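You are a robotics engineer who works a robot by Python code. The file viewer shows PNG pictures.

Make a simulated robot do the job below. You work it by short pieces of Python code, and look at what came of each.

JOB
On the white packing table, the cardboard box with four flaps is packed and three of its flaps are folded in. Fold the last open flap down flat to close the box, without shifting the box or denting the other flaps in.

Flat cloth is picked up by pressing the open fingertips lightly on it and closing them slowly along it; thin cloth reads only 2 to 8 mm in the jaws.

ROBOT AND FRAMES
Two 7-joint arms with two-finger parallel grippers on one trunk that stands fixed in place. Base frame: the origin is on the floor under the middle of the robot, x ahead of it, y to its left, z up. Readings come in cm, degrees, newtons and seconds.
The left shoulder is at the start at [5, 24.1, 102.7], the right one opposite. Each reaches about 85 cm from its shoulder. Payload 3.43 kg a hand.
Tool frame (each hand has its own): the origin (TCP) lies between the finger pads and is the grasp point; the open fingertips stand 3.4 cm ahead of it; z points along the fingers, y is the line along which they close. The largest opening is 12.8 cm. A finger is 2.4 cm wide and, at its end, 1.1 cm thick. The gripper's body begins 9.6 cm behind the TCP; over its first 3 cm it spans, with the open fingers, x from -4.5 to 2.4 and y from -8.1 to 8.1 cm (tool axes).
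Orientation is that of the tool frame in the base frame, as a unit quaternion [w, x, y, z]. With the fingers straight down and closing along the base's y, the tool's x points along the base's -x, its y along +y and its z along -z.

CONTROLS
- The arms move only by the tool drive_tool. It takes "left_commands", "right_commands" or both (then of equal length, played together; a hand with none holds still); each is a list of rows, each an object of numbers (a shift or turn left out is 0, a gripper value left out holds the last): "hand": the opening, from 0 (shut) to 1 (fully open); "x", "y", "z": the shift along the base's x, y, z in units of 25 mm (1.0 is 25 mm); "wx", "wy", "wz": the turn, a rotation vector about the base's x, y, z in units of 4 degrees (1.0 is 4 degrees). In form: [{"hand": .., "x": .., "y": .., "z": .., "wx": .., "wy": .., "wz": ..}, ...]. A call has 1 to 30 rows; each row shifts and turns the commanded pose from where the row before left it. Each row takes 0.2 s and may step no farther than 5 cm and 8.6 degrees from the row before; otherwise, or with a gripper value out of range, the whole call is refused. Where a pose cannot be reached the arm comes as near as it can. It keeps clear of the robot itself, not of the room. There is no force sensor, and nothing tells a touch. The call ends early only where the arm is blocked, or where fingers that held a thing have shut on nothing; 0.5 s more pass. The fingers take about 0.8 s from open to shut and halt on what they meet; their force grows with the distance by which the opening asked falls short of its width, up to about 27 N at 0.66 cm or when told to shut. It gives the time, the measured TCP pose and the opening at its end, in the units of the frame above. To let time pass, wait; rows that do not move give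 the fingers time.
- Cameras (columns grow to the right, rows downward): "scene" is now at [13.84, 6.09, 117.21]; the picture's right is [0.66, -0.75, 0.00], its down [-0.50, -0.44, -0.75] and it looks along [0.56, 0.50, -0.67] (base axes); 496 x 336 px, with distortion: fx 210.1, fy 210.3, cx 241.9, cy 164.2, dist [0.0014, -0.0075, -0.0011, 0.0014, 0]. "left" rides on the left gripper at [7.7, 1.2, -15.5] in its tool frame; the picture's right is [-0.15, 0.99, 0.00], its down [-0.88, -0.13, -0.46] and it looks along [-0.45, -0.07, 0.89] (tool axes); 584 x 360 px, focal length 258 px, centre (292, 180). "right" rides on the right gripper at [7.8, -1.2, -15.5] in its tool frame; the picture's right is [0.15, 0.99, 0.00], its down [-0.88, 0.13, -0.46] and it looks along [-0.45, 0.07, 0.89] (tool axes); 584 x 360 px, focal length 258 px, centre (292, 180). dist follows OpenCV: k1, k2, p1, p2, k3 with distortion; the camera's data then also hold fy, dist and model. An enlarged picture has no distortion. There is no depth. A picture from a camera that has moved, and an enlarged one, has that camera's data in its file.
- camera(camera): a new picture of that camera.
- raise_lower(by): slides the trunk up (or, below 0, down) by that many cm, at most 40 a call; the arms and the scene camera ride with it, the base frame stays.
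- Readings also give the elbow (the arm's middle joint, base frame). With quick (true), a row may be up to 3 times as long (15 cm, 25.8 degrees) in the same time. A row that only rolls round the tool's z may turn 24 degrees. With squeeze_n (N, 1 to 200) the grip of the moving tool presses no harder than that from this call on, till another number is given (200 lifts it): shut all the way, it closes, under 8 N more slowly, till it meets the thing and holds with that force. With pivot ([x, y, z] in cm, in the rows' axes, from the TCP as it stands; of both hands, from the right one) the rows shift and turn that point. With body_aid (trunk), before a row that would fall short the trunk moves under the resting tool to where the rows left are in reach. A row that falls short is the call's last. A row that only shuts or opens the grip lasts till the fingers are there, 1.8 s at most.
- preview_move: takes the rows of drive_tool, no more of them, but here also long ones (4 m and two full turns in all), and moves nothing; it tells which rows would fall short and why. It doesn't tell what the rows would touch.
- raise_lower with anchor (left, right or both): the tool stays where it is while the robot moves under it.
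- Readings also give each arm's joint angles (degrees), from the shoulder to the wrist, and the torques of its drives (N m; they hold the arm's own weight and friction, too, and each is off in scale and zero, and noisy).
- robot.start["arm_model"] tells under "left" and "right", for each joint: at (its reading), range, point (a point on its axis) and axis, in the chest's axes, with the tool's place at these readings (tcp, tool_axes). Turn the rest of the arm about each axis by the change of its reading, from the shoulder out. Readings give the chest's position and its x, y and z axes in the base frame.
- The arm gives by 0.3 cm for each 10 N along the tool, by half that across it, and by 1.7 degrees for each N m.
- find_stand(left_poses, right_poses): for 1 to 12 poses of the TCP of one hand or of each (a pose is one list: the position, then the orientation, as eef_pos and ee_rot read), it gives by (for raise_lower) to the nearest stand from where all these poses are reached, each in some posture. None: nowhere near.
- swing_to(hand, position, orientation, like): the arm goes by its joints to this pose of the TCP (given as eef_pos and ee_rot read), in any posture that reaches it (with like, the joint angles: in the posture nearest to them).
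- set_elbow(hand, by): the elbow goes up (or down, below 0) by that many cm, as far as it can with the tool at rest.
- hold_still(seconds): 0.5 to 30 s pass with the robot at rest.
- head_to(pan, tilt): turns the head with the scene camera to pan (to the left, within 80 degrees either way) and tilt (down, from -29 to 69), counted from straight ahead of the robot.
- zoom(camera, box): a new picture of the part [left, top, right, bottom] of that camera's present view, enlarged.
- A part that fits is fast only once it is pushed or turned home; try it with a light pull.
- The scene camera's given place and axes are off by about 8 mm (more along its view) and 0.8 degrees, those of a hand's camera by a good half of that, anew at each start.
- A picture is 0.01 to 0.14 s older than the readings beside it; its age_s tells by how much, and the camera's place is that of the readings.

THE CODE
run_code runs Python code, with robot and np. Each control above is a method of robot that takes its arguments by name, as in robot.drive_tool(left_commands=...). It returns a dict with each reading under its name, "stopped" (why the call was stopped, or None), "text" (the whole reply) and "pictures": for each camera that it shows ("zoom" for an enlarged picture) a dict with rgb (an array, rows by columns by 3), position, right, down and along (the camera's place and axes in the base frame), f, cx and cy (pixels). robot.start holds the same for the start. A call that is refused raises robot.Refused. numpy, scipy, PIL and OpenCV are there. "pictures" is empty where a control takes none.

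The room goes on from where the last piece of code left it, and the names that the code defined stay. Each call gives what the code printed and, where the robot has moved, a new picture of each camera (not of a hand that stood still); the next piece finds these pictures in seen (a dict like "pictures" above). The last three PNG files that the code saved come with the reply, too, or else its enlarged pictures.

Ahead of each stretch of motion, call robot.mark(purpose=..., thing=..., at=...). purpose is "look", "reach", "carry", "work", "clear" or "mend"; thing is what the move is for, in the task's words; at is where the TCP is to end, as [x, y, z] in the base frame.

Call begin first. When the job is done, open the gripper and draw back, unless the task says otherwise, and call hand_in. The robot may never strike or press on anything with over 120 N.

Request:
begin()

```text
The code runs in /workdir/runs/start0.
time: 0.0
left_eef_pos: [51.58, 24.14, 100.57]
left_ee_rot: [0.0, -0.001, 1.0, -0.001]
left_opening: 12.81
left_joint angles: [107.8, 35.5, -78.1, 73.4, 98.5, -115.2, 41.4]
left_joint torques: [10.27, -1.86, 6.8, -0.47, -0.02, -0.02, 0.12]
left_elbow: [30.12, 40.6, 111.2]
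right_eef_pos: [37.19, 1.09, 103.34]
right_ee_rot: [0.0, 0.0, 1.0, 0.0]
right_opening: 12.79
right_joint angles: [114.5, 8.2, -74.2, 85.4, -65.9, 109.6, -95.1]
right_joint torques: [11.17, 0.83, 5.47, -1.48, 0.08, -0.12, 0.06]
right_elbow: [32.81, -26.79, 116.13]
trunk travel left (down, up): [-19.8, 20.3]
chest position: [0.15, 0.1, 102.78]
chest axes: [[1.0, 0.0, 0.0], [0.0, 1.0, 0.0], [0.0, 0.0, 1.0]]
head pan, tilt: [41.6, 41.8]
at 0 s; pictures: scene, right, left
```

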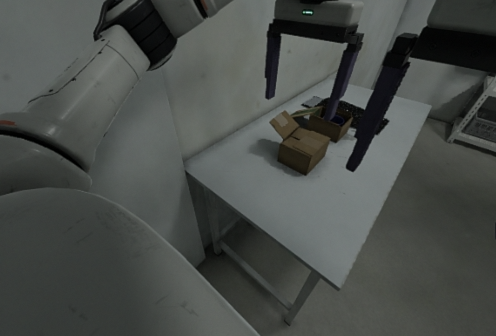

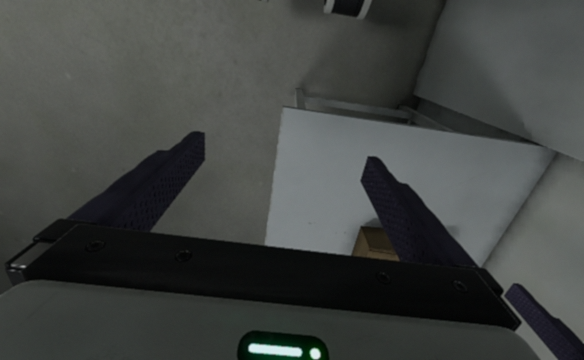

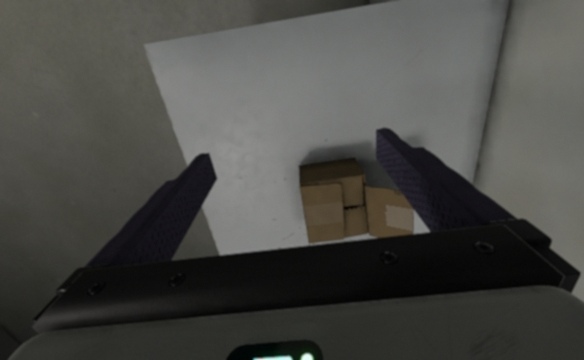

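```python
import json
from PIL import Image
print(robot.start.keys())
for k,v in robot.start['pictures'].items():
    print(k,{a:b for a,b in v.items() if a!='rgb'})
z1=robot.zoom(camera='scene',box=[255,95,365,185])
z2=robot.zoom(camera='left',box=[285,145,435,255])
for z in (z1,z2):
    print({a:b for a,b in z['pictures']['zoom'].items() if a!='rgb'}, z['pictures']['zoom']['rgb'].shape)
print(robot.start['arm_model'])
```

```text
dict_keys(['stopped', 'text', 'time', 'left_eef_pos', 'left_ee_rot', 'left_opening', 'left_joint angles', 'left_joint torques', 'left_elbow', 'right_eef_pos', 'right_ee_rot', 'right_opening', 'right_joint angles', 'right_joint torques', 'right_elbow', 'trunk travel left (down, up)', 'chest position', 'chest axes', 'head pan, tilt', 'pictures', 'arm_model'])
scene {'position': array([ 13.84,   6.09, 117.21]), 'right': array([ 0.6645, -0.7473,  0.    ]), 'down': array([-0.4982, -0.4429, -0.7454]), 'along': array([ 0.557 ,  0.4953, -0.6666]), 'f': 210.1, 'cx': 241.9, 'cy': 164.2, 'fy': 210.3, 'dist': array([ 0.0014, -0.0075, -0.0011,  0.0014,  0.    ]), 'model': 'radial', 'age_s': 0.03}
right {'position': array([ 29.44,  -0.16, 118.74]), 'right': array([-0.1459,  0.9893,  0.002 ]), 'down': array([0.8812, 0.129 , 0.4547]), 'along': array([ 0.4495,  0.0681, -0.8906]), 'f': 258.2, 'cx': 292.0, 'cy': 180.0, 'age_s': 0.037}
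left {'position': array([ 44.  ,  25.34, 116.13]), 'right': array([ 0.146 ,  0.9893, -0.0011]), 'down': array([ 0.8808, -0.1295,  0.4554]), 'along': array([ 0.4504, -0.0674, -0.8902]), 'f': 258.2, 'cx': 292.0, 'cy': 180.0, 'age_s': 0.055}
{'position': array([ 13.84,   6.09, 117.21]), 'right': array([ 0.6645, -0.7473,  0.    ]), 'down': array([-0.4982, -0.4429, -0.7454]), 'along': array([ 0.557 ,  0.4953, -0.6666]), 'f': 773.3, 'cx': -2.2, 'cy': 254.0, 'age_s': 0.03} (331, 496, 3)
{'position': array([ 44.  ,  25.34, 116.13]), 'right': array([ 0.146 ,  0.9893, -0.0011]), 'down': array([ 0.8808, -0.1295,  0.4554]), 'along': array([ 0.4504, -0.0674, -0.8902]), 'f': 845.1, 'cx': 69.5, 'cy': 114.5, 'age_s': 0.055} (360, 584, 3)
{'left': {'at': [107.83, 35.5, -78.15, 73.38, 98.51, -115.17, 41.43], 'range': [[-66.0, 170.0], [-23.0, 147.0], [-147.0, 147.0], [2.0, 144.0], [-164.0, 164.0], [-115.0, 115.0], [-172.0, 172.0]], 'point': [[5.0, 17.68, 0.0], [5.0, 24.12, 0.0], [12.21, 29.52, 2.32], [29.98, 40.52, 8.47], [37.72, 36.36, 12.82], [51.59, 24.17, 21.5], [51.59, 24.17, 16.0]], 'axis': [[0.0, -1.0, 0.0], [-0.3062, 0.0, 0.952], [-0.775, -0.5807, -0.2493], [0.4132, -0.1672, -0.8951], [-0.6798, 0.5974, -0.4254], [-0.6604, -0.7509, 0.0007], [0.0004, 0.0007, 1.0]], 'slides': [False, False, False, False, False, False, False], 'tcp': [51.58, 24.15, -2.1], 'tool_axes': [[-1.0, -0.0017, 0.0004], [-0.0017, 1.0, -0.0007], [-0.0004, -0.0007, -1.0]]}, 'right': {'at': [114.49, 8.16, -74.19, 85.41, -65.89, 109.63, -95.07], 'range': [[-66.0, 170.0], [-23.0, 147.0], [-147.0, 147.0], [2.0, 144.0], [-164.0, 164.0], [-115.0, 115.0], [-172.0, 172.0]], 'point': [[5.0, -17.67, 0.0], [5.0, -24.11, 0.0], [13.38, -25.44, 3.82], [32.95, -26.61, 13.33], [35.54, -18.04, 17.33], [37.24, 1.09, 24.19], [37.24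, 1.1, 18.69]], 'axis': [[0.0, -1.0, 0.0], [0.4146, 0.0, -0.91], [0.9008, -0.142, 0.4104], [-0.4341, -0.2696, 0.8596], [0.0834, 0.938, 0.3364], [-0.9961, 0.0886, 0.0], [0.0, 0.0004, -1.0]], 'slides': [False, False, False, False, False, False, False], 'tcp': [37.24, 1.1, 0.59], 'tool_axes': [[-1.0, 0.0002, 0.0], [0.0002, 1.0, 0.0004], [0.0, 0.0004, -1.0]]}}
at 0 s; pictures: 002_zoom.png, 003_zoom.png
```

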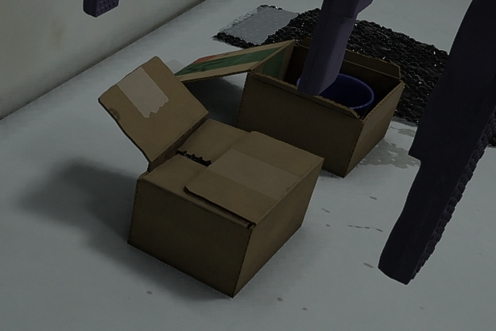

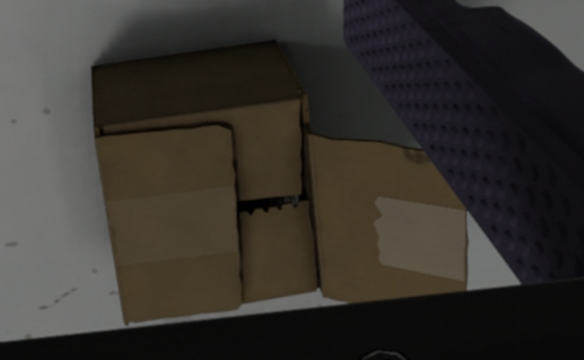

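```python
def up(p,name,s=2,g=1.6):
    im=(np.clip((p['rgb']/255.)**(1/g)*1.1,0,1)*255).astype('uint8')
    Image.fromarray(im).resize((im.shape[1]*s,im.shape[0]*s),Image.BICUBIC).save(name)
zs=robot.zoom(camera='scene',box=[262,104,344,182])['pictures']['zoom']
zl=robot.zoom(camera='left',box=[292,150,428,250])['pictures']['zoom']
zr=robot.zoom(camera='right',box=[335,210,425,270])['pictures']['zoom']
for p,n in ((zs,'s'),(zl,'l'),(zr,'r')):
    up(p,n+'.png'); print({a:b for a,b in p.items() if a!='rgb'},p['rgb'].shape)
```

```text
{'position': array([ 13.84,   6.09, 117.21]), 'right': array([ 0.6645, -0.7473,  0.    ]), 'down': array([-0.4982, -0.4429, -0.7454]), 'along': array([ 0.557 ,  0.4953, -0.6666]), 'f': 891.6, 'cx': -10.9, 'cy': 254.8, 'age_s': 0.03} (331, 496, 3)
{'position': array([ 44.  ,  25.34, 116.13]), 'right': array([ 0.146 ,  0.9893, -0.0011]), 'down': array([ 0.8808, -0.1295,  0.4554]), 'along': array([ 0.4504, -0.0674, -0.8902]), 'f': 929.6, 'cx': 47.2, 'cy': 108.0, 'age_s': 0.055} (360, 584, 3)
{'position': array([ 29.44,  -0.16, 118.74]), 'right': array([-0.1459,  0.9893,  0.002 ]), 'down': array([0.8812, 0.129 , 0.4547]), 'along': array([ 0.4495,  0.0681, -0.8906]), 'f': 1549.3, 'cx': -236.0, 'cy': -180.0, 'age_s': 0.037} (360, 584, 3)
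at 0 s; pictures: s.png, l.png, r.png
```

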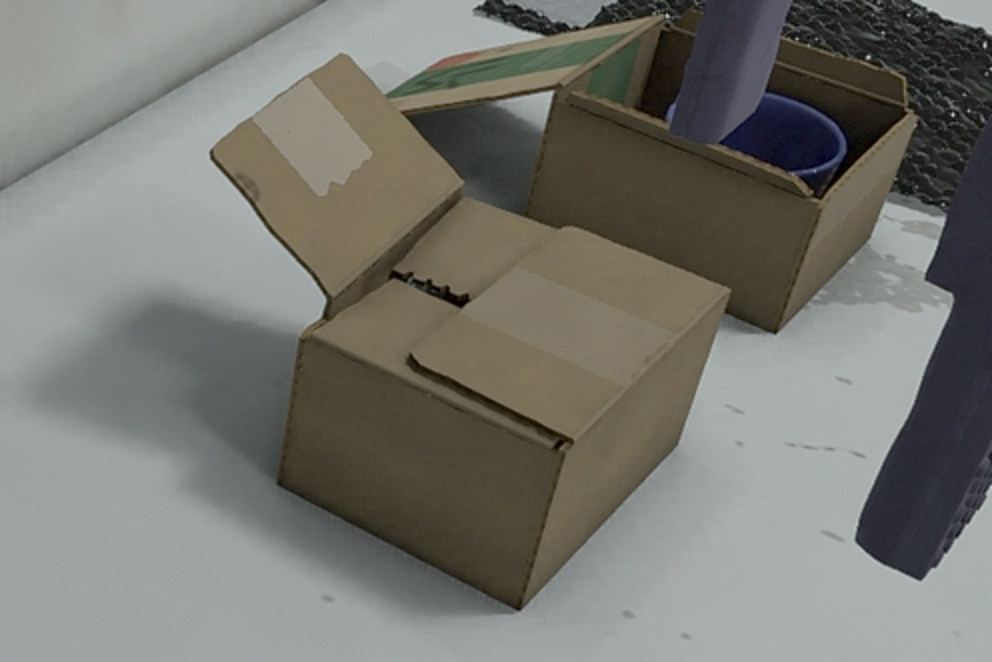

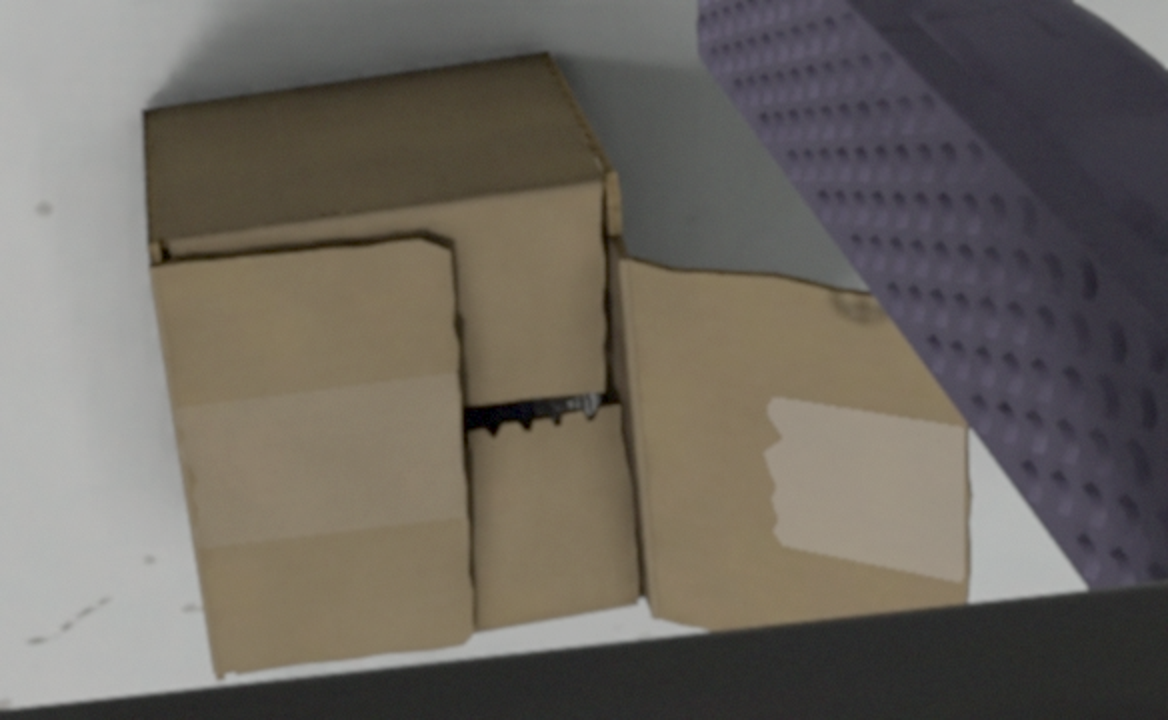

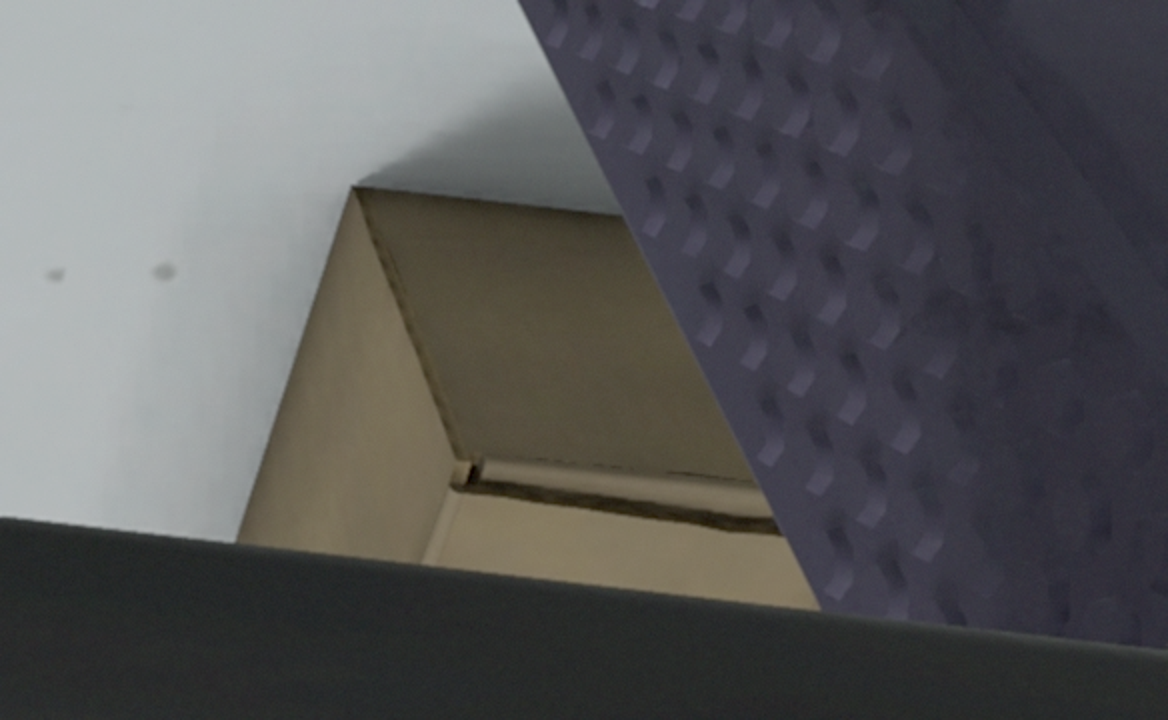

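```python
def ray(p,u,v,s=2):
    u=(u+.5)/s-.5; v=(v+.5)/s-.5
    d=p['along']+p['right']*(u-p['cx'])/p['f']+p['down']*(v-p['cy'])/p['f']
    return np.array(p['position'],float),d/np.linalg.norm(d)
def tri(*rs):
    A=np.zeros((3,3));b=np.zeros(3)
    for o,d in rs:
        M=np.eye(3)-np.outer(d,d);A+=M;b+=M@o
    x=np.linalg.solve(A,b)
    return x,[float(np.linalg.norm(np.cross(x-o,d))) for o,d in rs]
def proj(p,X,s=2):
    d=np.array(X)-p['position'];z=d@p['along']
    return ((p['cx']+p['f']*(d@p['right'])/z+.5)*s-.5,(p['cy']+p['f']*(d@p['down'])/z+.5)*s-.5)
pts={
'bot near right':((521,609),(144,110),(355,186)),
'bot near left':((278,483),(548,53),None),
'top near right':((565,447),(151,243),(457,462)),
'top near left':((303,334),(612,171),None),
'top far right':((729,289),(218,678),None),
'hinge near':((329,298),(623,258),None),
'hinge far':((463,184),(655,615),None),
'inner far left':((463,198),(638,601),None),
'tape tip near':((252,119),(968,428),None),
'tape tip far':((306,76),(964,583),None),
'tape in near':((321,197),(771,398),None),
'tape in far':((372,156),(782,545),None),
'Rflap tape near':((461,314),(458,374),None),
'Rflap tape far':((516,267),(467,517),None),
'Rflap near corner':((410,356),(452,246),None),
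'spot':((628,614),(43,208),(164,271)),
}
P={}
for k,v in pts.items():
    rs=[ray(p,*uv) for p,uv in zip((zs,zl,zr),v) if uv]
    x,e=tri(*rs);P[k]=x;print(k,x.round(1),np.round(e,2))
    if v[2]: print('   l+r',tri(rs[1],rs[2]))
```

```text
bot near right [66.3 23.3 66.1] [0.36 0.25 0.42]
   l+r (array([66.66435415, 23.36621779, 65.13712251]), [0.19678782715139234, 0.19678782715138993])
bot near left [65.6 35.  67. ] [0.09 0.09]
top near right [66.3 23.3 74.5] [0.46 0.27 0.51]
   l+r (array([66.78565211, 23.33804185, 73.48316806]), [0.2268521950043769, 0.22685219500436993])
top near left [65.5 34.9 75. ] [0.12 0.12]
top far right [80.1 23.5 74.8] [0.03 0.03]
hinge near [67.6 35.  75.6] [0.04 0.04]
hinge far [79.3 35.7 75.2] [0.12 0.12]
inner far left [79.1 35.4 74.7] [0.05 0.05]
tape tip near [70.9 41.8 79.8] [0.15 0.15]
tape tip far [75.4 42.  79.9] [0.07 0.07]
tape in near [71.  38.  77.5] [0.11 0.11]
tape in far [75.9 38.5 77.1] [0.09 0.09]
Rflap tape near [70.7 30.8 75.1] [0.11 0.11]
Rflap tape far [75.3 30.8 75.1] [0.08 0.08]
Rflap near corner [66.9 30.8 75.1] [0.12 0.12]
spot [69.  19.9 66. ] [0.39 0.2  0.43]
   l+r (array([69.45915167, 19.8569878 , 65.15548362]), [0.1886353986658707, 0.18863539866587548])
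at 0 s; pictures: none, as the robot has not moved
```

```python
S=robot.start['pictures']
def onz(p,u,v,z,s=1):
    o,d=ray(p,u,v,s);return o+d*(z-o[2])/d[2]
for uv in [(184,162),(339,287),(431,105),(260,119),(333,76)]:print('scene',uv,onz(S['scene'],*uv,66.3).round(1))
for uv in [(146,45),(508,2),(474,180),(219,254)]:print('left',uv,onz(S['left'],*uv,66.3).round(1))
for uv in [(283,107),(556,151),(482,262),(265,245)]:print('right',uv,onz(S['right'],*uv,66.3).round(1))
print(tri(ray(S['scene'],339,287,1),ray(S['left'],146,45,1),ray(S['right'],283,107,1)))
zf=robot.zoom(camera='scene',box=[240,0,496,180])['pictures']['zoom'];up(zf,'f.png')
up(S['scene'],'s0.png')
zg=robot.zoom(camera='scene',box=[335,90,405,180])['pictures']['zoom'];up(zg,'g.png')
```

```text
scene (184, 162) [43.1 60.6 66.3]
scene (339, 287) [40.3  1.1 66.3]
scene (431, 105) [158.3   0.2  66.3]
scene (260, 119) [86.4 59.  66.3]
scene (333, 76) [165.6  57.5  66.3]
left (146, 45) [39.9  0.6 66.3]
left (508, 2) [42.6 60.5 66.3]
left (474, 180) [74.9 60.6 66.3]
left (219, 254) [87.4  0.1 66.3]
right (283, 107) [40.  -0.3 66.3]
right (556, 151) [40.7 59.3 66.3]
right (482, 262) [73.2 58.8 66.3]
right (265, 245) [75.8 -0.4 66.3]
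(array([40.07568303,  0.44172962, 66.23036428]), [0.6601146852967399, 0.23053883550570398, 0.7505475639803443])
at 0 s; pictures: f.png, s0.png, g.png
```

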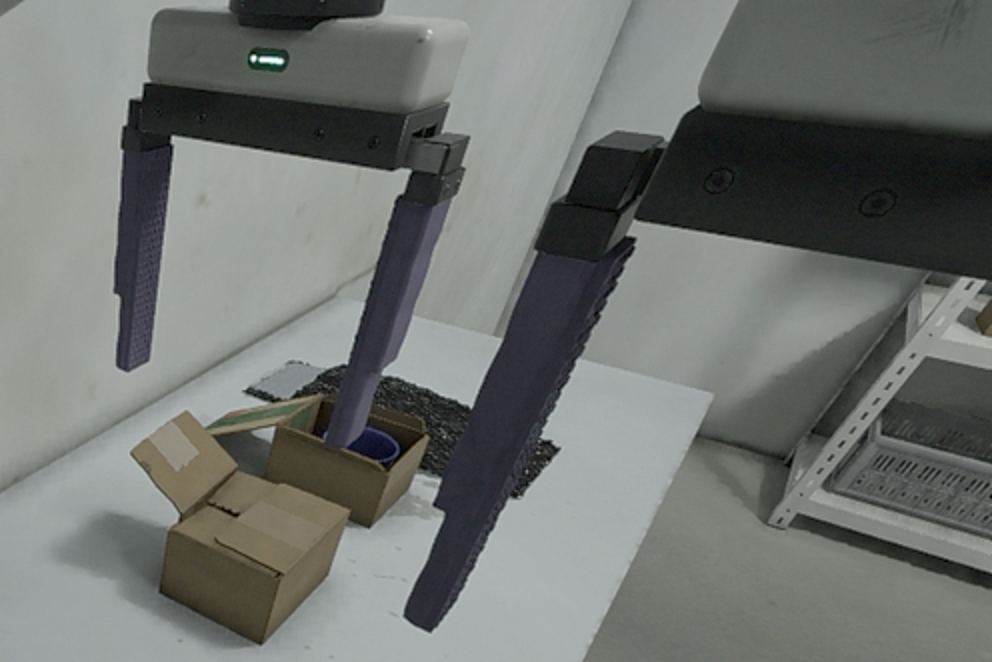

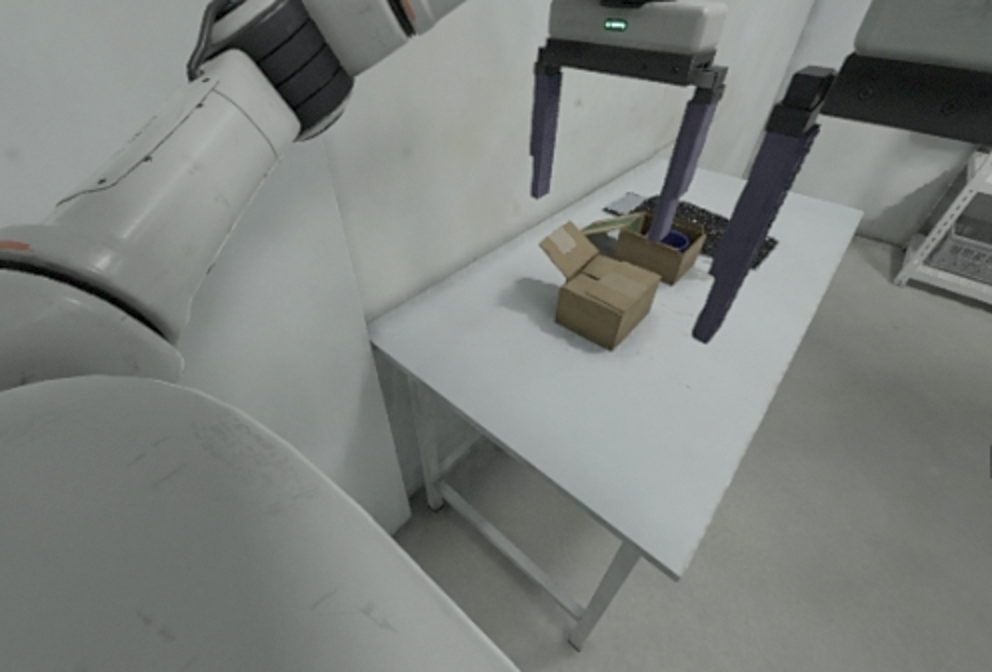

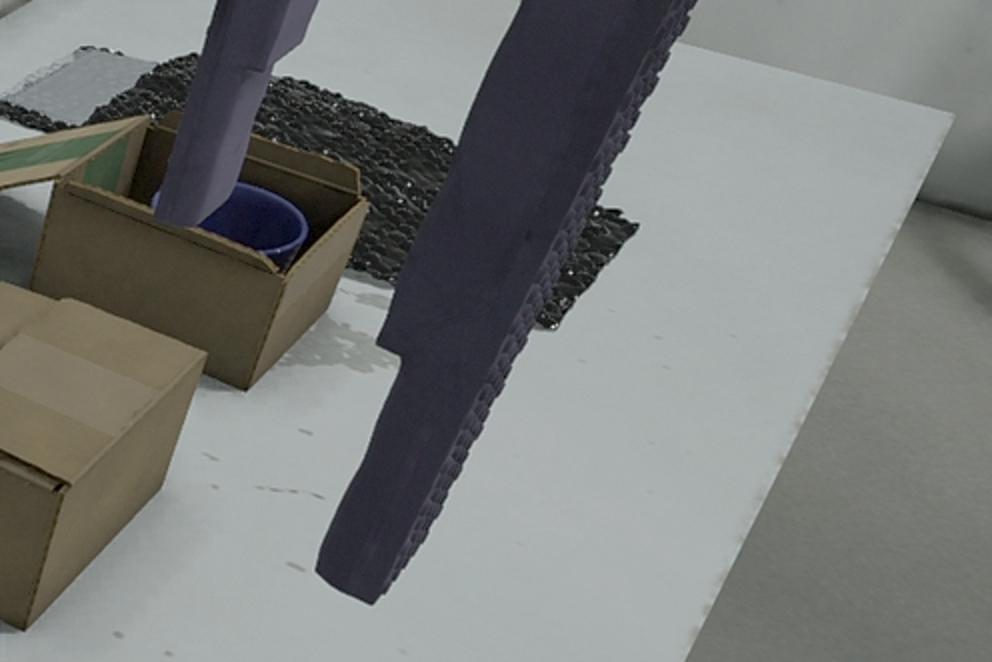

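```python
from scipy.spatial.transform import Rotation as Ro
print('panel floor',onz(S['scene'],411,515,0,2).round(1),onz(S['scene'],393,536,0,2).round(1),'wall floor',onz(S['scene'],420,492,0,2).round(1))
for uv in [(414,95),(446,0),(408,97)]:print('right',uv,onz(S['right'],*uv,0).round(1))
print('panel edge: intersection of sight planes')
def plane(p,a,b,s):
    o,d1=ray(p,*a,s);_,d2=ray(p,*b,s);n=np.cross(d1,d2);n/=np.linalg.norm(n);return n,n@o
n1,c1=plane(S['scene'],(411,515),(325,138),2);n2,c2=plane(S['right'],(414,95),(545,146),1)
for z in (0,60,100):print(np.linalg.solve([n1,n2,[0,0,1]],[c1,c2,z]).round(1))
up(S['right'],'r0.png');up(S['left'],'l0.png')
def Rq(q):return Ro.from_quat([q[1],q[2],q[3],q[0]])
R0=Rq([0,0,1,0])
def ori(th,yaw=0):return Ro.from_euler('z',yaw,degrees=True)*Ro.from_euler('y',-th,degrees=True)*R0
def rows_from(p0,r0,poses):
    rows=[]
    for p,r,h in poses:
        d=(np.array(p)-p0)/2.5;w=(r*r0.inv()).as_rotvec(degrees=True)/4
        row=dict(x=d[0],y=d[1],z=d[2],wx=w[0],wy=w[1],wz=w[2])
        if h is not None:row['hand']=h
        rows.append({k:float(v) for k,v in row.items()});p0=np.array(p);r0=r
    return rows
p0=np.array(robot.start['left_eef_pos']);r0=Rq(robot.start['left_ee_rot'])
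RW=ori(62)
tip=np.array([64,41,77.5]);p1=tip-3.4*RW.apply([0,0,1]);print(p1)
r=robot.preview_move(left_commands=rows_from(p0,r0,[(p1,RW,0),([69.5,41.3,76],RW,0),([69.5,36.5,83],RW,0),([69.5,30,78],RW,0)]))
print(r['text'])
```

```text
panel floor [39.8 56.6  0. ] [32.8 55.9  0. ] wall floor [46.  59.8  0. ]
right (414, 95) [39.8 56.2  0. ]
right (446, 0) [ 4.7 55.8  0. ]
right (408, 97) [41.  53.8  0. ]
panel edge: intersection of sight planes
[39.9 56.9  0. ]
[39.7 54.9 60. ]
[ 39.5  53.5 100. ]
[60.99797818 41.         79.09620331]
every row is in reach
at 0 s; pictures: scene, r0.png, l0.png
```

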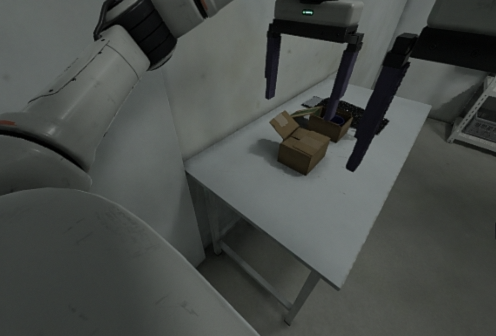

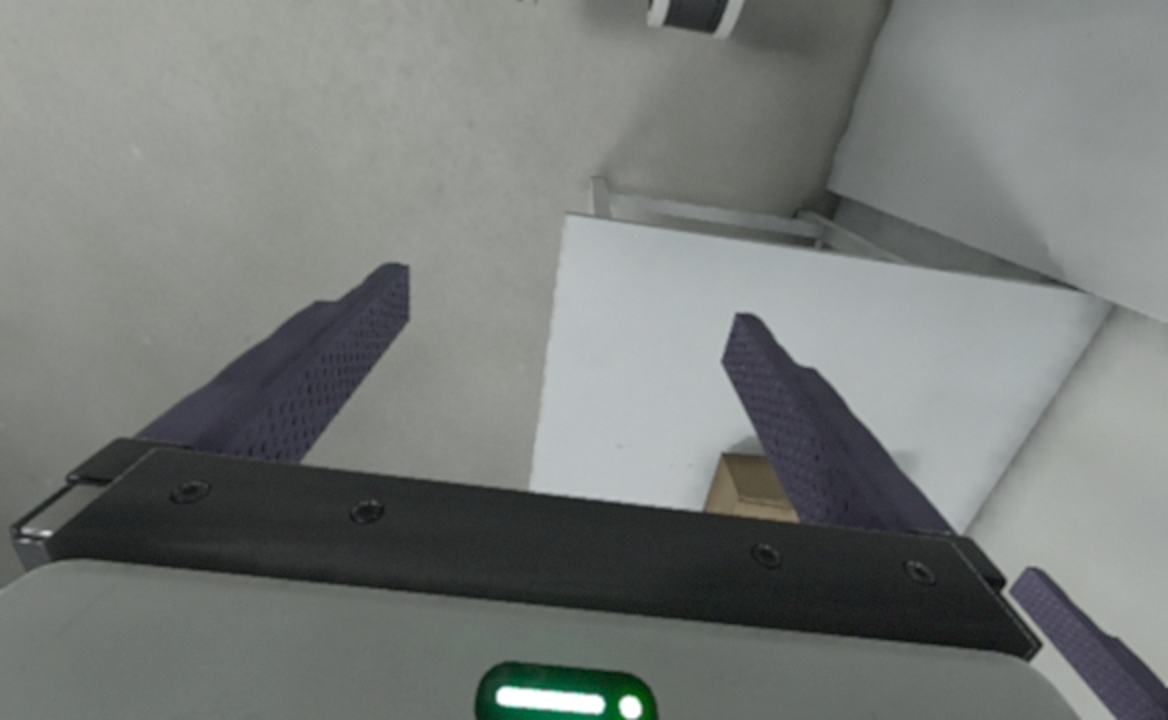

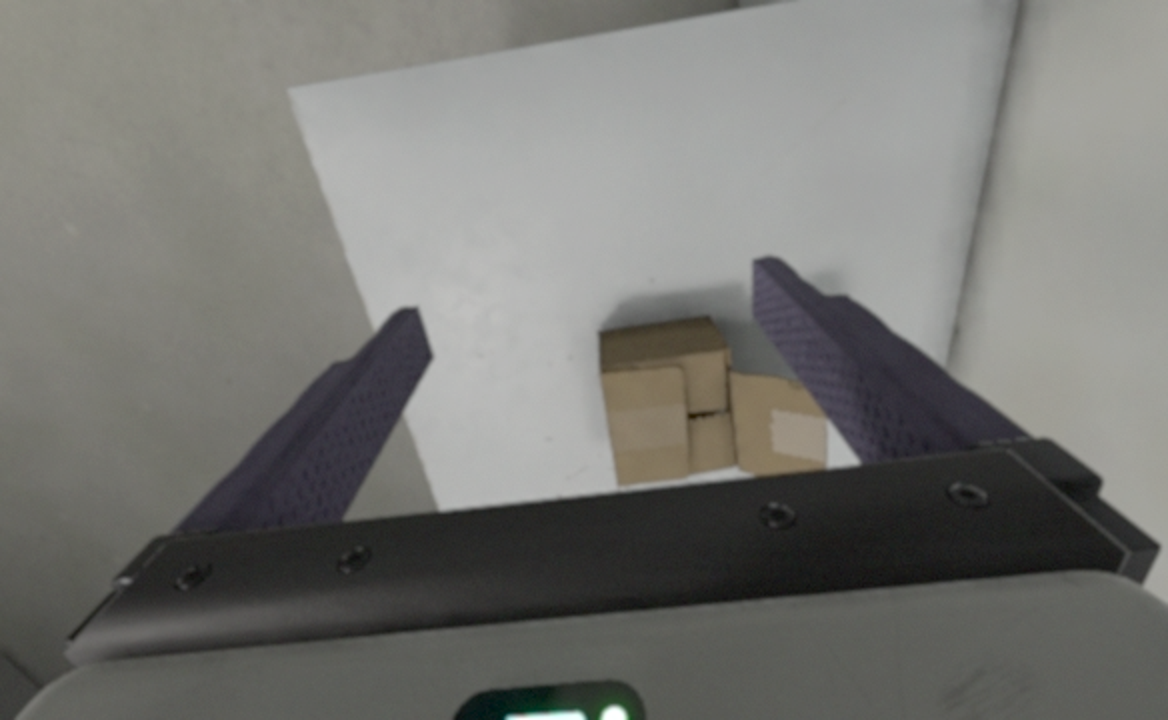

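```python
from scipy.optimize import least_squares
M=robot.start['arm_model']['left'];chest=np.array(robot.start['chest position'])
q0=np.array(M['at']);lo,hi=np.array(M['range']).T
def fk(q,chest=chest):
    R=np.eye(3);t=np.zeros(3);pts=[]
    for i in range(7):
        a=np.array(M['axis'][i]);p=np.array(M['point'][i]);pts.append(R@p+t+chest)
        Ri=Ro.from_rotvec(a/np.linalg.norm(a)*np.radians(q[i]-q0[i])).as_matrix()
        t=t+R@(p-Ri@p);R=R@Ri
    return R@np.array(M['tcp'])+t+chest,Ro.from_matrix(R@np.array(M['tool_axes']).T),np.array(pts)
def ik(p,r,qs,ey=None,w=0.002):
    def f(q):
        P_,R_,pts=fk(q);e=[*(P_-p),*((R_*r.inv()).as_rotvec(degrees=True)*.3),*(w*(q-qs))]
        if ey is not None:e.append(.3*(pts[3][1]-ey))
        return e
    return least_squares(f,np.clip(qs,lo+.01,hi-.01),bounds=(lo,hi)).x
from scipy.spatial.transform import Slerp
sl=Slerp([0,1],Ro.concatenate([r0,RW]));q=q0.copy()
for s in np.linspace(0,1,11)[1:]:
    q=ik(p0+(p1-p0)*s,sl(s),q);print(round(s,1),q.round(0),fk(q)[2][3].round(1),fk(q)[2][5].round(1))
for ey in (46,43,40,37):
    q=ik(p1,RW,q,ey);print(ey,q.round(0),fk(q)[2][3].round(1),fk(q)[0].round(1))
```

```text
0.1 [ 105.   41.  -78.   82.   95. -109.   42.] [ 28.7  43.3 109.7] [ 50.   25.9 121.9]
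0.2 [ 103.   47.  -78.   89.   90. -102.   42.] [ 27.1  45.6 108.2] [ 48.4  27.5 119.3]
0.3 [100.  53. -79.  95.  85. -95.  42.] [ 25.2  47.6 106.7] [ 46.9  29.2 116.5]
0.4 [ 97.  58. -79. 100.  80. -87.  42.] [ 23.2  49.4 105.2] [ 45.4  30.9 113.4]
0.5 [ 93.  63. -80. 104.  74. -78.  42.] [ 21.1  50.9 103.9] [ 44.1  32.6 110.1]
0.6 [ 89.  67. -82. 108.  67. -69.  44.] [ 19.   52.  102.8] [ 43.   34.3 106.5]
0.7 [ 84.  71. -83. 109.  59. -59.  46.] [ 17.1  52.9 101.8] [ 42.   36.  102.7]
0.8 [ 79.  74. -85. 109.  49. -48.  51.] [ 15.6  53.4 100.9] [41.1 37.6 98.7]
0.9 [ 73.  75. -85. 107.  36. -39.  59.] [ 14.7  53.7 100. ] [40.5 39.3 94.5]
1.0 [ 64.  75. -83. 104.  18. -30.  72.] [14.2 53.6 98.7] [40.2 41.  90.2]
46 [ 12.  45.  -4. 104.  33. -49.  16.] [11.8 46.  81.7] [61.  41.  79.1]
43 [ 12.  37.   3. 104.  32. -53.   8.] [12.3 43.  79.1] [61.  41.  79.1]
40 [ 13.  30.   8. 104.  31. -57.   0.] [13.  40.  77.2] [61.  41.  79.1]
37 [ 14.  24.  13. 104.  29. -60.  -7.] [14.  37.  75.9] [61.  41.  79.1]
at 0 s; pictures: none, as the robot has not moved
```

```python
for tipp,th,ey in (([63,38,85],60,40),([63,38,85],60,42),([63,38,85],60,37),([65,37,87],58,39)):
    Rr=ori(th);pp=np.array(tipp)-3.4*Rr.apply([0,0,1])
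    q1=ik(pp,Rr,np.array([25,30,0,100,31,-65,0.]),ey);print(tipp,th,ey,q1.round(0))
    for s in np.linspace(0,1,9):
        P_,R_,pts=fk(q0+(q1-q0)*s);print('  ',P_.round(1),R_.apply([0,0,1]).round(2),'elbow',pts[3].round(1),'wrist',pts[5].round(1))
```

```text
[63, 38, 85] 60 40 [ 22.  30.   6. 112.  29. -74.   6.]
   [ 51.7  24.2 100.7] [-0. -0. -1.] elbow [ 30.1  40.6 111.2] wrist [ 51.7  24.3 124.3]
   [54.  21.2 97.1] [ 0.1  -0.08 -0.99] elbow [ 31.4  40.4 106.8] wrist [ 51.7  23.  120.5]
   [56.  18.8 94.3] [ 0.2  -0.17 -0.96] elbow [ 31.8  40.2 102.2] wrist [ 51.3  22.9 117.1]
   [57.9 17.4 92.4] [ 0.31 -0.27 -0.91] elbow [31.3 40.1 97.5] wrist [ 50.5  23.8 113.9]
   [59.6 17.6 91. ] [ 0.43 -0.34 -0.84] elbow [30.  40.  92.9] wrist [ 49.4  25.5 110.8]
   [61.2 19.8 90. ] [ 0.56 -0.35 -0.75] elbow [27.9 40.  88.6] wrist [ 47.9  28.1 107.6]
   [62.2 24.  89. ] [ 0.69 -0.3  -0.66] elbow [24.9 40.  84.7] wrist [ 45.8  31.2 104.5]
   [62.  30.3 87.8] [ 0.8  -0.18 -0.57] elbow [21.3 40.  81.4] wrist [ 43.1  34.6 101.4]
   [60.1 38.  86.7] [ 0.87 -0.   -0.5 ] elbow [17.  40.  78.8] wrist [39.6 38.  98.5]
[63, 38, 85] 60 42 [ 22.  35.   3. 112.  31. -72.  10.]
   [ 51.7  24.2 100.7] [-0. -0. -1.] elbow [ 30.1  40.6 111.2] wrist [ 51.7  24.3 124.3]
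   [54.  21.6 96.8] [ 0.09 -0.08 -0.99] elbow [ 31.2  40.7 106.8] wrist [ 51.8  23.5 120.3]
   [56.  19.6 93.8] [ 0.2  -0.17 -0.97] elbow [ 31.4  40.8 102.1] wrist [ 51.4  23.6 116.6]
   [57.9 18.6 91.6] [ 0.31 -0.26 -0.92] elbow [30.8 40.9 97.5] wrist [ 50.7  24.6 113.2]
   [59.6 19.  90.1] [ 0.43 -0.32 -0.85] elbow [29.4 41.1 93.1] wrist [ 49.5  26.5 110. ]
   [61.1 21.2 88.9] [ 0.56 -0.33 -0.76] elbow [27.1 41.3 89. ] wrist [ 47.9  28.9 106.9]
   [61.9 25.2 87.9] [ 0.69 -0.28 -0.67] elbow [24.1 41.5 85.3] wrist [ 45.8  31.8 103.8]
   [61.7 31.  87.2] [ 0.79 -0.17 -0.59] elbow [20.5 41.7 82.2] wrist [ 43.   34.9 101. ]
   [60.1 38.  86.7] [ 0.87 -0.   -0.5 ] elbow [16.3 42.  79.9] wrist [39.6 38.  98.5]
[63, 38, 85] 60 37 [ 23.  24.  11. 112.  26. -78.  -0.]
   [ 51.7  24.2 100.7] [-0. -0. -1.] elbow [ 30.1  40.6 111.2] wrist [ 51.7  24.3 124.3]
   [54.  20.7 97.4] [ 0.1  -0.07 -0.99] elbow [ 31.6  40.  106.9] wrist [ 51.6  22.4 120.9]
   [55.9 17.7 95.1] [ 0.21 -0.18 -0.96] elbow [ 32.2  39.5 102.3] wrist [ 51.   21.9 117.8]
   [57.8 15.9 93.6] [ 0.32 -0.28 -0.9 ] elbow [32.  39.  97.6] wrist [ 50.2  22.5 114.9]
   [59.6 15.8 92.6] [ 0.44 -0.36 -0.82] elbow [30.9 38.6 92.9] wrist [ 49.2  24.3 112. ]
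   [61.3 17.9 91.8] [ 0.57 -0.39 -0.72] elbow [28.9 38.1 88.4] wrist [ 47.8  27.  108.9]
   [62.5 22.5 90.7] [ 0.7  -0.34 -0.63] elbow [26.  37.8 84.2] wrist [ 45.9  30.4 105.5]
   [62.3 29.3 88.9] [ 0.81 -0.2  -0.55] elbow [22.4 37.4 80.5] wrist [ 43.2  34.2 102. ]
   [60.1 38.  86.7] [ 0.87 -0.   -0.5 ] elbow [18.  37.  77.6] wrist [39.6 38.  98.5]
[65, 37, 87] 58 39 [ 30.  28.   3. 108.  27. -80.   6.]
   [ 51.7  24.2 100.7] [-0. -0. -1.] elbow [ 30.1  40.6 111.2] wrist [ 51.7  24.3 124.3]
   [54.1 21.5 97.7] [ 0.1  -0.06 -0.99] elbow [ 31.3  40.3 107.3] wrist [ 51.7  23.  121.2]
   [56.2 19.3 95.5] [ 0.21 -0.14 -0.97] elbow [ 31.9  40.  103.1] wrist [ 51.2  22.7 118.3]
   [58.2 18.  94. ] [ 0.32 -0.23 -0.92] elbow [31.8 39.8 98.9] wrist [ 50.6  23.4 115.7]
   [60.2 18.1 93. ] [ 0.44 -0.29 -0.85] elbow [30.9 39.6 94.7] wrist [ 49.7  24.9 113. ]
   [61.9 20.  92.2] [ 0.57 -0.31 -0.76] elbow [29.4 39.4 90.6] wrist [ 48.6  27.3 110.3]
   [63.2 23.9 91.4] [ 0.68 -0.27 -0.68] elbow [27.1 39.2 86.7] wrist [ 47.   30.2 107.4]
   [63.4 29.6 90.2] [ 0.78 -0.16 -0.6 ] elbow [24.2 39.1 83.3] wrist [ 44.9  33.5 104.3]
   [62.1 37.  88.8] [ 0.85 -0.   -0.53] elbow [20.7 39.  80.3] wrist [ 42.1  37.  101.3]
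at 0 s; pictures: none, as the robot has not moved
```

```python
def quat(r):
    x,y,z,w=r.as_quat();return [float(w),float(x),float(y),float(z)]
Rr=ori(60);pp=np.array([63,38.5,84.5])-3.4*Rr.apply([0,0,1])
q1=ik(pp,Rr,np.array([25,30,0,100,31,-65,0.]),41)
robot.mark(purpose='reach',thing='the last open flap of the cardboard box',at=[69.0,41.5,76.5])
st=robot.swing_to(hand='left',position=pp.tolist(),orientation=quat(Rr),like=q1.tolist())
print(st['text'])
```

```text
time: 2.8
left_eef_pos: [61.07, 34.79, 84.37]
left_ee_rot: [0.403, -0.036, 0.912, -0.061]
left_opening: 12.81
left_joint angles: [41.7, 57.0, -30.8, 104.1, 49.8, -65.7, 35.8]
left_joint torques: [7.66, 7.59, 8.91, 1.96, -0.46, 0.71, 0.12]
left_elbow: [17.99, 49.58, 90.27]
right_eef_pos: [37.22, 1.05, 103.18]
right_ee_rot: [-0.001, 0.0, 1.0, 0.001]
right_opening: 12.79
right_joint angles: [114.4, 8.1, -74.1, 85.4, -65.9, 109.6, -95.0]
right_joint torques: [11.41, 0.49, 5.68, -0.81, 0.09, -0.09, 0.07]
right_elbow: [32.96, -26.56, 116.01]
trunk travel left (down, up): [-19.8, 20.3]
chest position: [0.0, -0.14, 102.6]
chest axes: [[1.0, 0.0, -0.0008], [0.0, 1.0, 0.0014], [0.0008, -0.0014, 1.0]]
head pan, tilt: [41.6, 41.8]
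stopped (left hand): the arm was blocked; the commanded pose is now the measured one
at 3 s; pictures: scene, left
```

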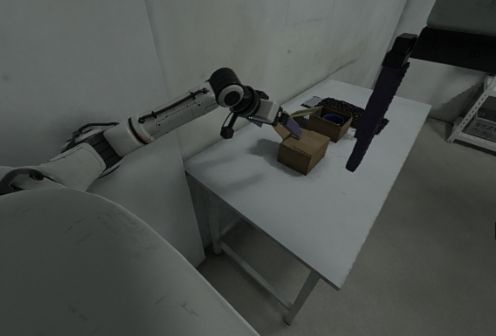

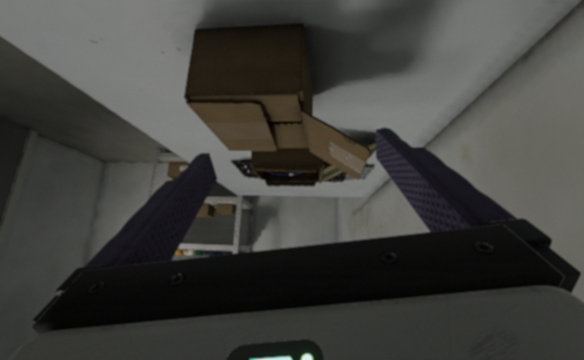

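```python
ze=robot.zoom(camera='scene',box=[20,70,200,200])['pictures']['zoom'];up(ze,'e.png')
zh=robot.zoom(camera='scene',box=[195,55,365,185])['pictures']['zoom'];up(zh,'h.png')
zl2=robot.zoom(camera='left',box=[170,15,400,190])['pictures']['zoom'];up(zl2,'l2.png')
q=np.array(st['left_joint angles']);P_,R_,pts=fk(q);print(P_,pts.round(1))
for ey in (48,46,44,42,40,38,36):
    q=ik(P_,R_,q,ey);print(q.round(0),fk(q)[2][3].round(1))
```

```text
[61.20277028 34.95084315 84.54694378] [[  5.2  17.8 102.8]
 [  5.2  24.2 102.8]
 [  8.5  32.   99. ]
 [ 18.2  49.7  90.7]
 [ 27.2  46.6  93.3]
 [ 43.7  36.9 100.3]
 [ 47.8  36.5  96.6]]
[ 37.  51. -22. 104.  47. -70.  31.] [18.6 48.  88. ]
[ 34.  46. -15. 104.  43. -75.  27.] [19.1 46.  85.6]
[ 33.  40.  -9. 104.  40. -79.  22.] [19.6 44.  83.7]
[ 32.  35.  -5. 104.  37. -82.  18.] [20.2 42.  82.2]
[ 31.  31.  -1. 104.  34. -85.  14.] [20.8 40.  81.1]
[ 32.  26.   3. 104.  31. -87.  10.] [21.4 38.  80.2]
[ 32.  22.   6. 104.  27. -89.   6.] [22.  36.  79.5]
at 3 s; pictures: e.png, h.png, l2.png
```

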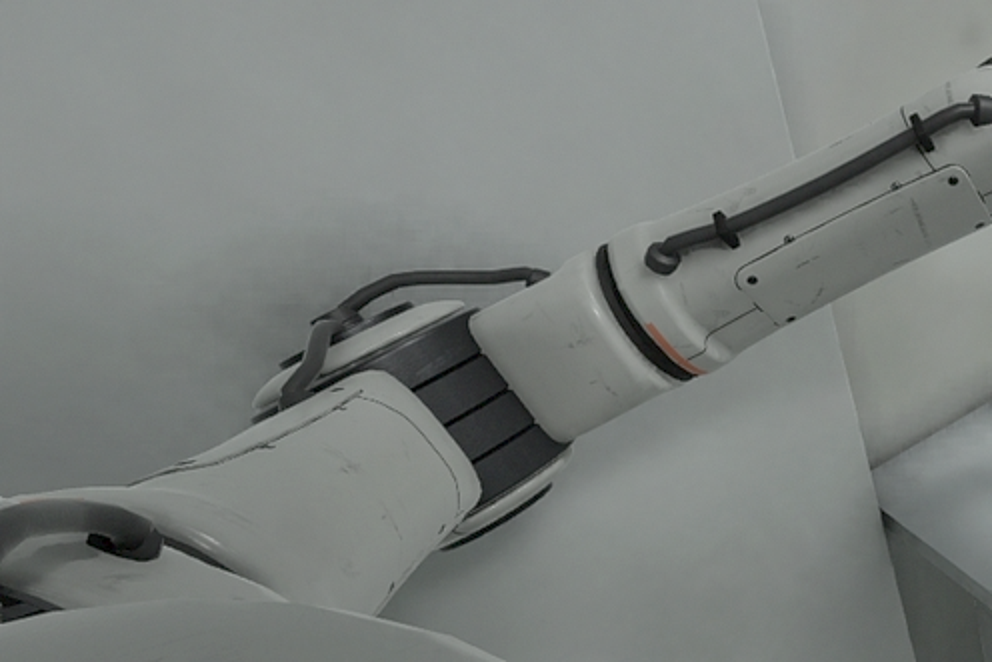

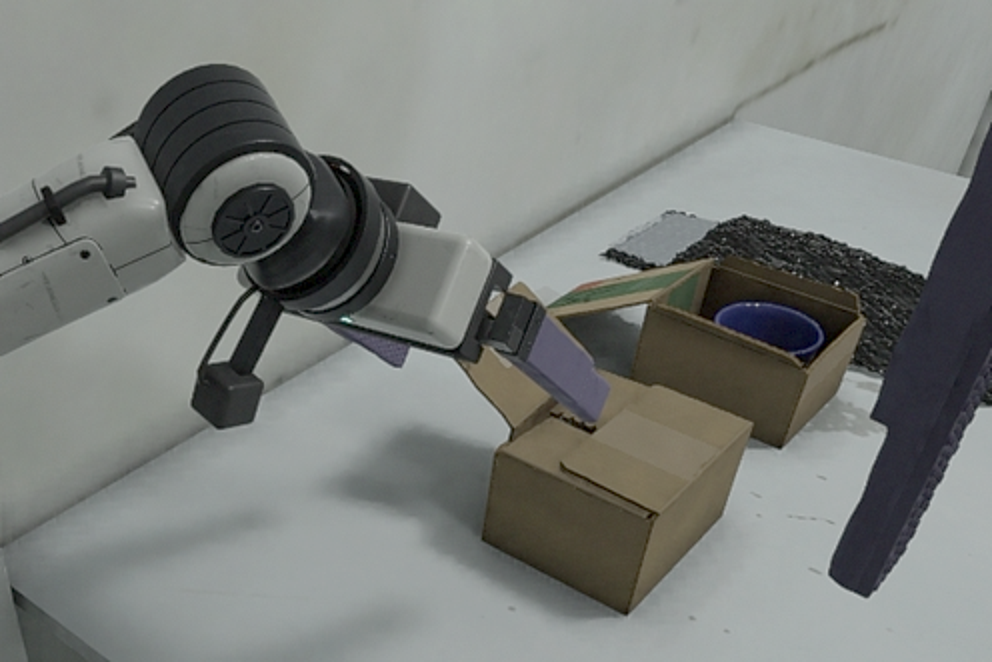

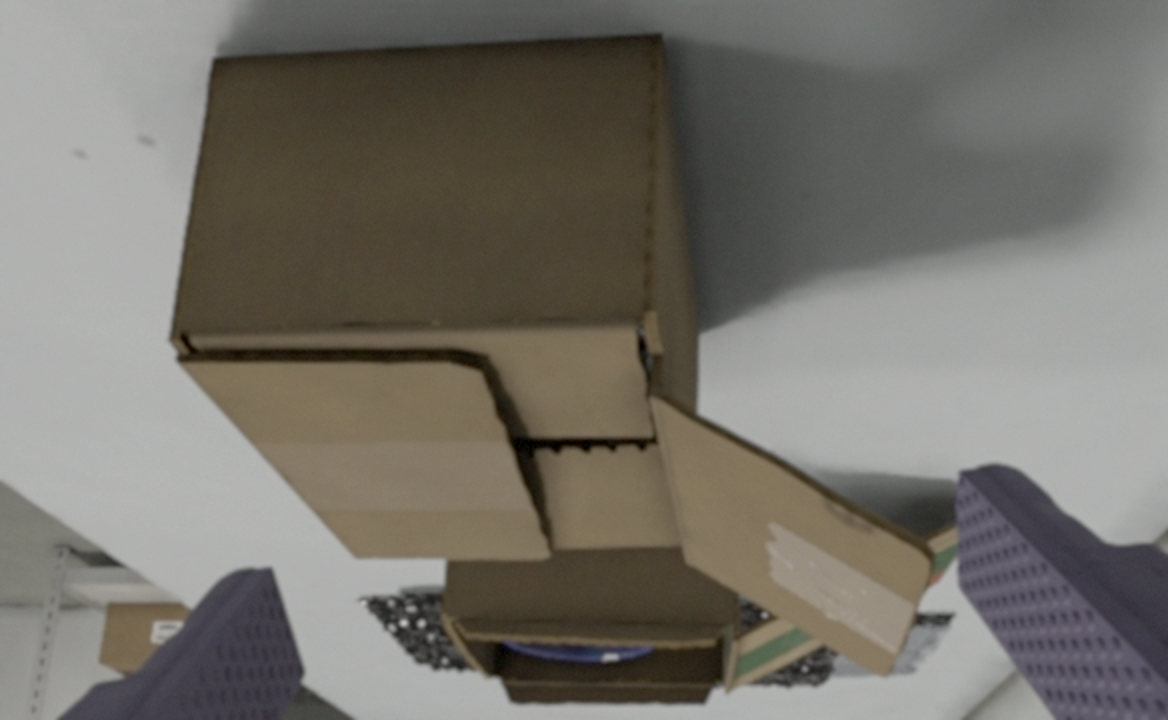

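```python
robot.mark(purpose='mend',thing='left elbow, away from the side panel',at=list(st['left_eef_pos']))
st=robot.set_elbow(hand='left',by=-10)
print(st['text'])
```

```text
time: 4.1
left_eef_pos: [60.92, 34.91, 84.38]
left_ee_rot: [0.401, -0.036, 0.913, -0.063]
left_opening: 12.81
left_joint angles: [31.5, 28.8, 0.8, 103.9, 32.6, -85.9, 12.4]
left_joint torques: [8.66, 3.97, 3.97, 3.23, -0.17, 0.8, 0.12]
left_elbow: [21.2, 39.22, 80.69]
right_eef_pos: [37.15, 1.16, 103.35]
right_ee_rot: [0.0, 0.0, 1.0, 0.0]
right_opening: 12.79
right_joint angles: [114.4, 8.2, -74.2, 85.5, -66.0, 109.6, -95.0]
right_joint torques: [10.92, 1.12, 5.23, -0.89, 0.08, -0.28, 0.07]
right_elbow: [32.96, -26.56, 116.01]
trunk travel left (down, up): [-19.8, 20.3]
chest position: [0.11, 0.01, 102.8]
chest axes: [[1.0, 0.0, 0.0001], [0.0, 1.0, 0.0], [-0.0001, 0.0, 1.0]]
head pan, tilt: [41.6, 41.8]
at 4 s; pictures: scene
```

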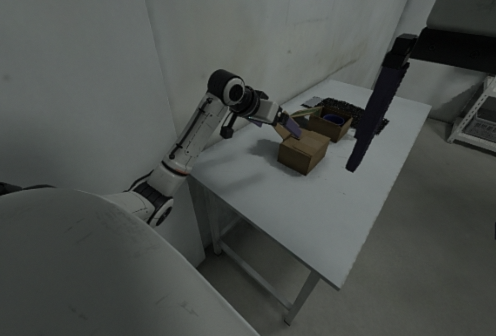

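```python
p2={'bot near right':(214,60),'bot near left':(662,35),'top near right':(173,338),'top near left':(657,312),'top far right':(355,556),'hinge near':(652,397),'hinge far':(686,563),'inner far left':(680,546),'tape tip near':(916,606),'tape tip far':(896,655),'tape in near':(770,522),'tape in far':(770,576),'Rflap tape near':(507,440),'Rflap tape far':(534,511),'spot':(146,141)}
for k,uv in p2.items():
    a=ray(zl,*pts[k][1]) if False else None
pts1={
'bot near right':((521,609),(144,110)),'bot near left':((278,483),(548,53)),'top near right':((565,447),(151,243)),'top near left':((303,334),(612,171)),
'top far right':((729,289),(218,678)),'hinge near':((329,298),(623,258)),'hinge far':((463,184),(655,615)),'inner far left':((463,198),(638,601)),
'tape tip near':((252,119),(968,428)),'tape tip far':((306,76),(964,583)),'tape in near':((321,197),(771,398)),'tape in far':((372,156),(782,545)),
'Rflap tape near':((461,314),(458,374)),'Rflap tape far':((516,267),(467,517)),'spot':((628,614),(43,208))}
for k,uv in p2.items():
    x,e=tri(ray(zl,*pts1[k][1]),ray(zl2,*uv));x3,e3=tri(ray(zs,*pts1[k][0]),ray(zl,*pts1[k][1]),ray(zl2,*uv))
    print(k,x.round(2),np.round(e,2),'|',x3.round(2),np.round(e3,2))
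print('tip near',tri(ray(zs,210,153),ray(zl2,934,555)));print('tip far',tri(ray(zs,345,53),ray(zl2,888,674)))
```

```text
bot near right [65.66 23.58 67.12] [0.07 0.07] | [65.81 23.48 66.9 ] [0.08 0.11 0.1 ]
bot near left [65.49 35.07 67.16] [0.01 0.01] | [65.65 35.05 66.97] [0.09 0.09 0.03]
top near right [65.77 23.56 75.07] [0.08 0.08] | [65.82 23.54 75.11] [0.12 0.12 0.08]
top near left [65.55 35.06 74.8 ] [0.05 0.05] | [65.68 35.01 74.76] [0.18 0.13 0.09]
top far right [79.83 23.54 75.09] [0.01 0.01] | [79.93 23.49 75.  ] [0.06 0.05 0.04]
hinge near [67.35 34.95 75.94] [0.01 0.01] | [67.44 34.93 75.8 ] [0.09 0.06 0.07]
hinge far [78.74 35.62 75.79] [0.04 0.04] | [78.97 35.58 75.59] [0.15 0.14 0.08]
inner far left [78.76 35.37 75.14] [0. 0.] | [78.9  35.34 74.99] [0.11 0.06 0.08]
tape tip near [70.56 41.66 80.12] [0.08 0.08] | [70.71 41.64 80.  ] [0.16 0.17 0.05]
tape tip far [75.16 41.93 80.06] [0.05 0.05] | [75.24 41.92 80.  ] [0.07 0.09 0.02]
tape in near [70.73 37.98 77.73] [0.05 0.05] | [70.88 37.96 77.62] [0.12 0.12 0.03]
tape in far [75.4  38.33 77.53] [0.12 0.12] | [75.51 38.32 77.42] [0.1  0.17 0.09]
Rflap tape near [70.46 30.83 75.4 ] [0. 0.] | [70.66 30.76 75.24] [0.12 0.12 0.06]
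Rflap tape far [74.99 30.84 75.47] [0.04 0.04] | [75.19 30.78 75.27] [0.13 0.08 0.13]
spot [68.5  20.2  66.89] [0.11 0.11] | [68.57 20.15 66.77] [0.04 0.1  0.13]
tip near (array([67.68073065, 41.41705306, 79.78736608]), [0.07117207065322201, 0.07117207065321968])
tip far (array([79.02740711, 42.26996543, 79.51648453]), [0.06437177077498647, 0.0643717707749834])
at 4 s; pictures: none, as the robot has not moved
```

```python
from scipy.interpolate import CubicSpline
def cur():return np.array(st['left_eef_pos']),Rq(st['left_ee_rot'])
def tip_of(p,r):return p+3.4*r.apply([0,0,1])
def tcp_of(t,r):return np.array(t)-3.4*r.apply([0,0,1])
def show():
    p,r=cur();print('t',st['time'],'tip',tip_of(p,r).round(2),'dir',r.apply([0,0,1]).round(3),'open',st['left_opening'],'elbow',st['left_elbow'],st['left_joint angles'],st['left_joint torques'],st['chest position'],st['stopped'])
pc,rc=cur();t0=tip_of(pc,rc);RA=ori(65,2)
cs=CubicSpline([0,.5,1],[t0,[63.3,39.2,79.6],[64.6,42.2,77.0]]);sl=Slerp([0,1],Ro.concatenate([rc,RA]))
ss=[0.06,0.17,0.31,0.47,0.63,0.79,0.92,1.0]
poses=[(tcp_of(cs(s),sl(s)),sl(s),0) for s in ss]
robot.mark(purpose='reach',thing='underside of the last open flap',at=tcp_of([70.8,42.4,75.3],RA).tolist())
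st=robot.drive_tool(left_commands=rows_from(pc,rc,poses));cmd=poses[-1];show()
```

```text
t 6.2 tip [64.66 42.29 76.99] dir [ 0.906  0.041 -0.421] open 0.0 elbow [12.85, 39.48, 76.45] [12.1, 28.6, 8.4, 101.5, 28.1, -51.0, 0.6] [6.91, 4.83, 4.58, 4.4, -0.06, 1.21, 0.05] [0.12, 0.01, 102.79] None
at 6 s; pictures: scene, left
```

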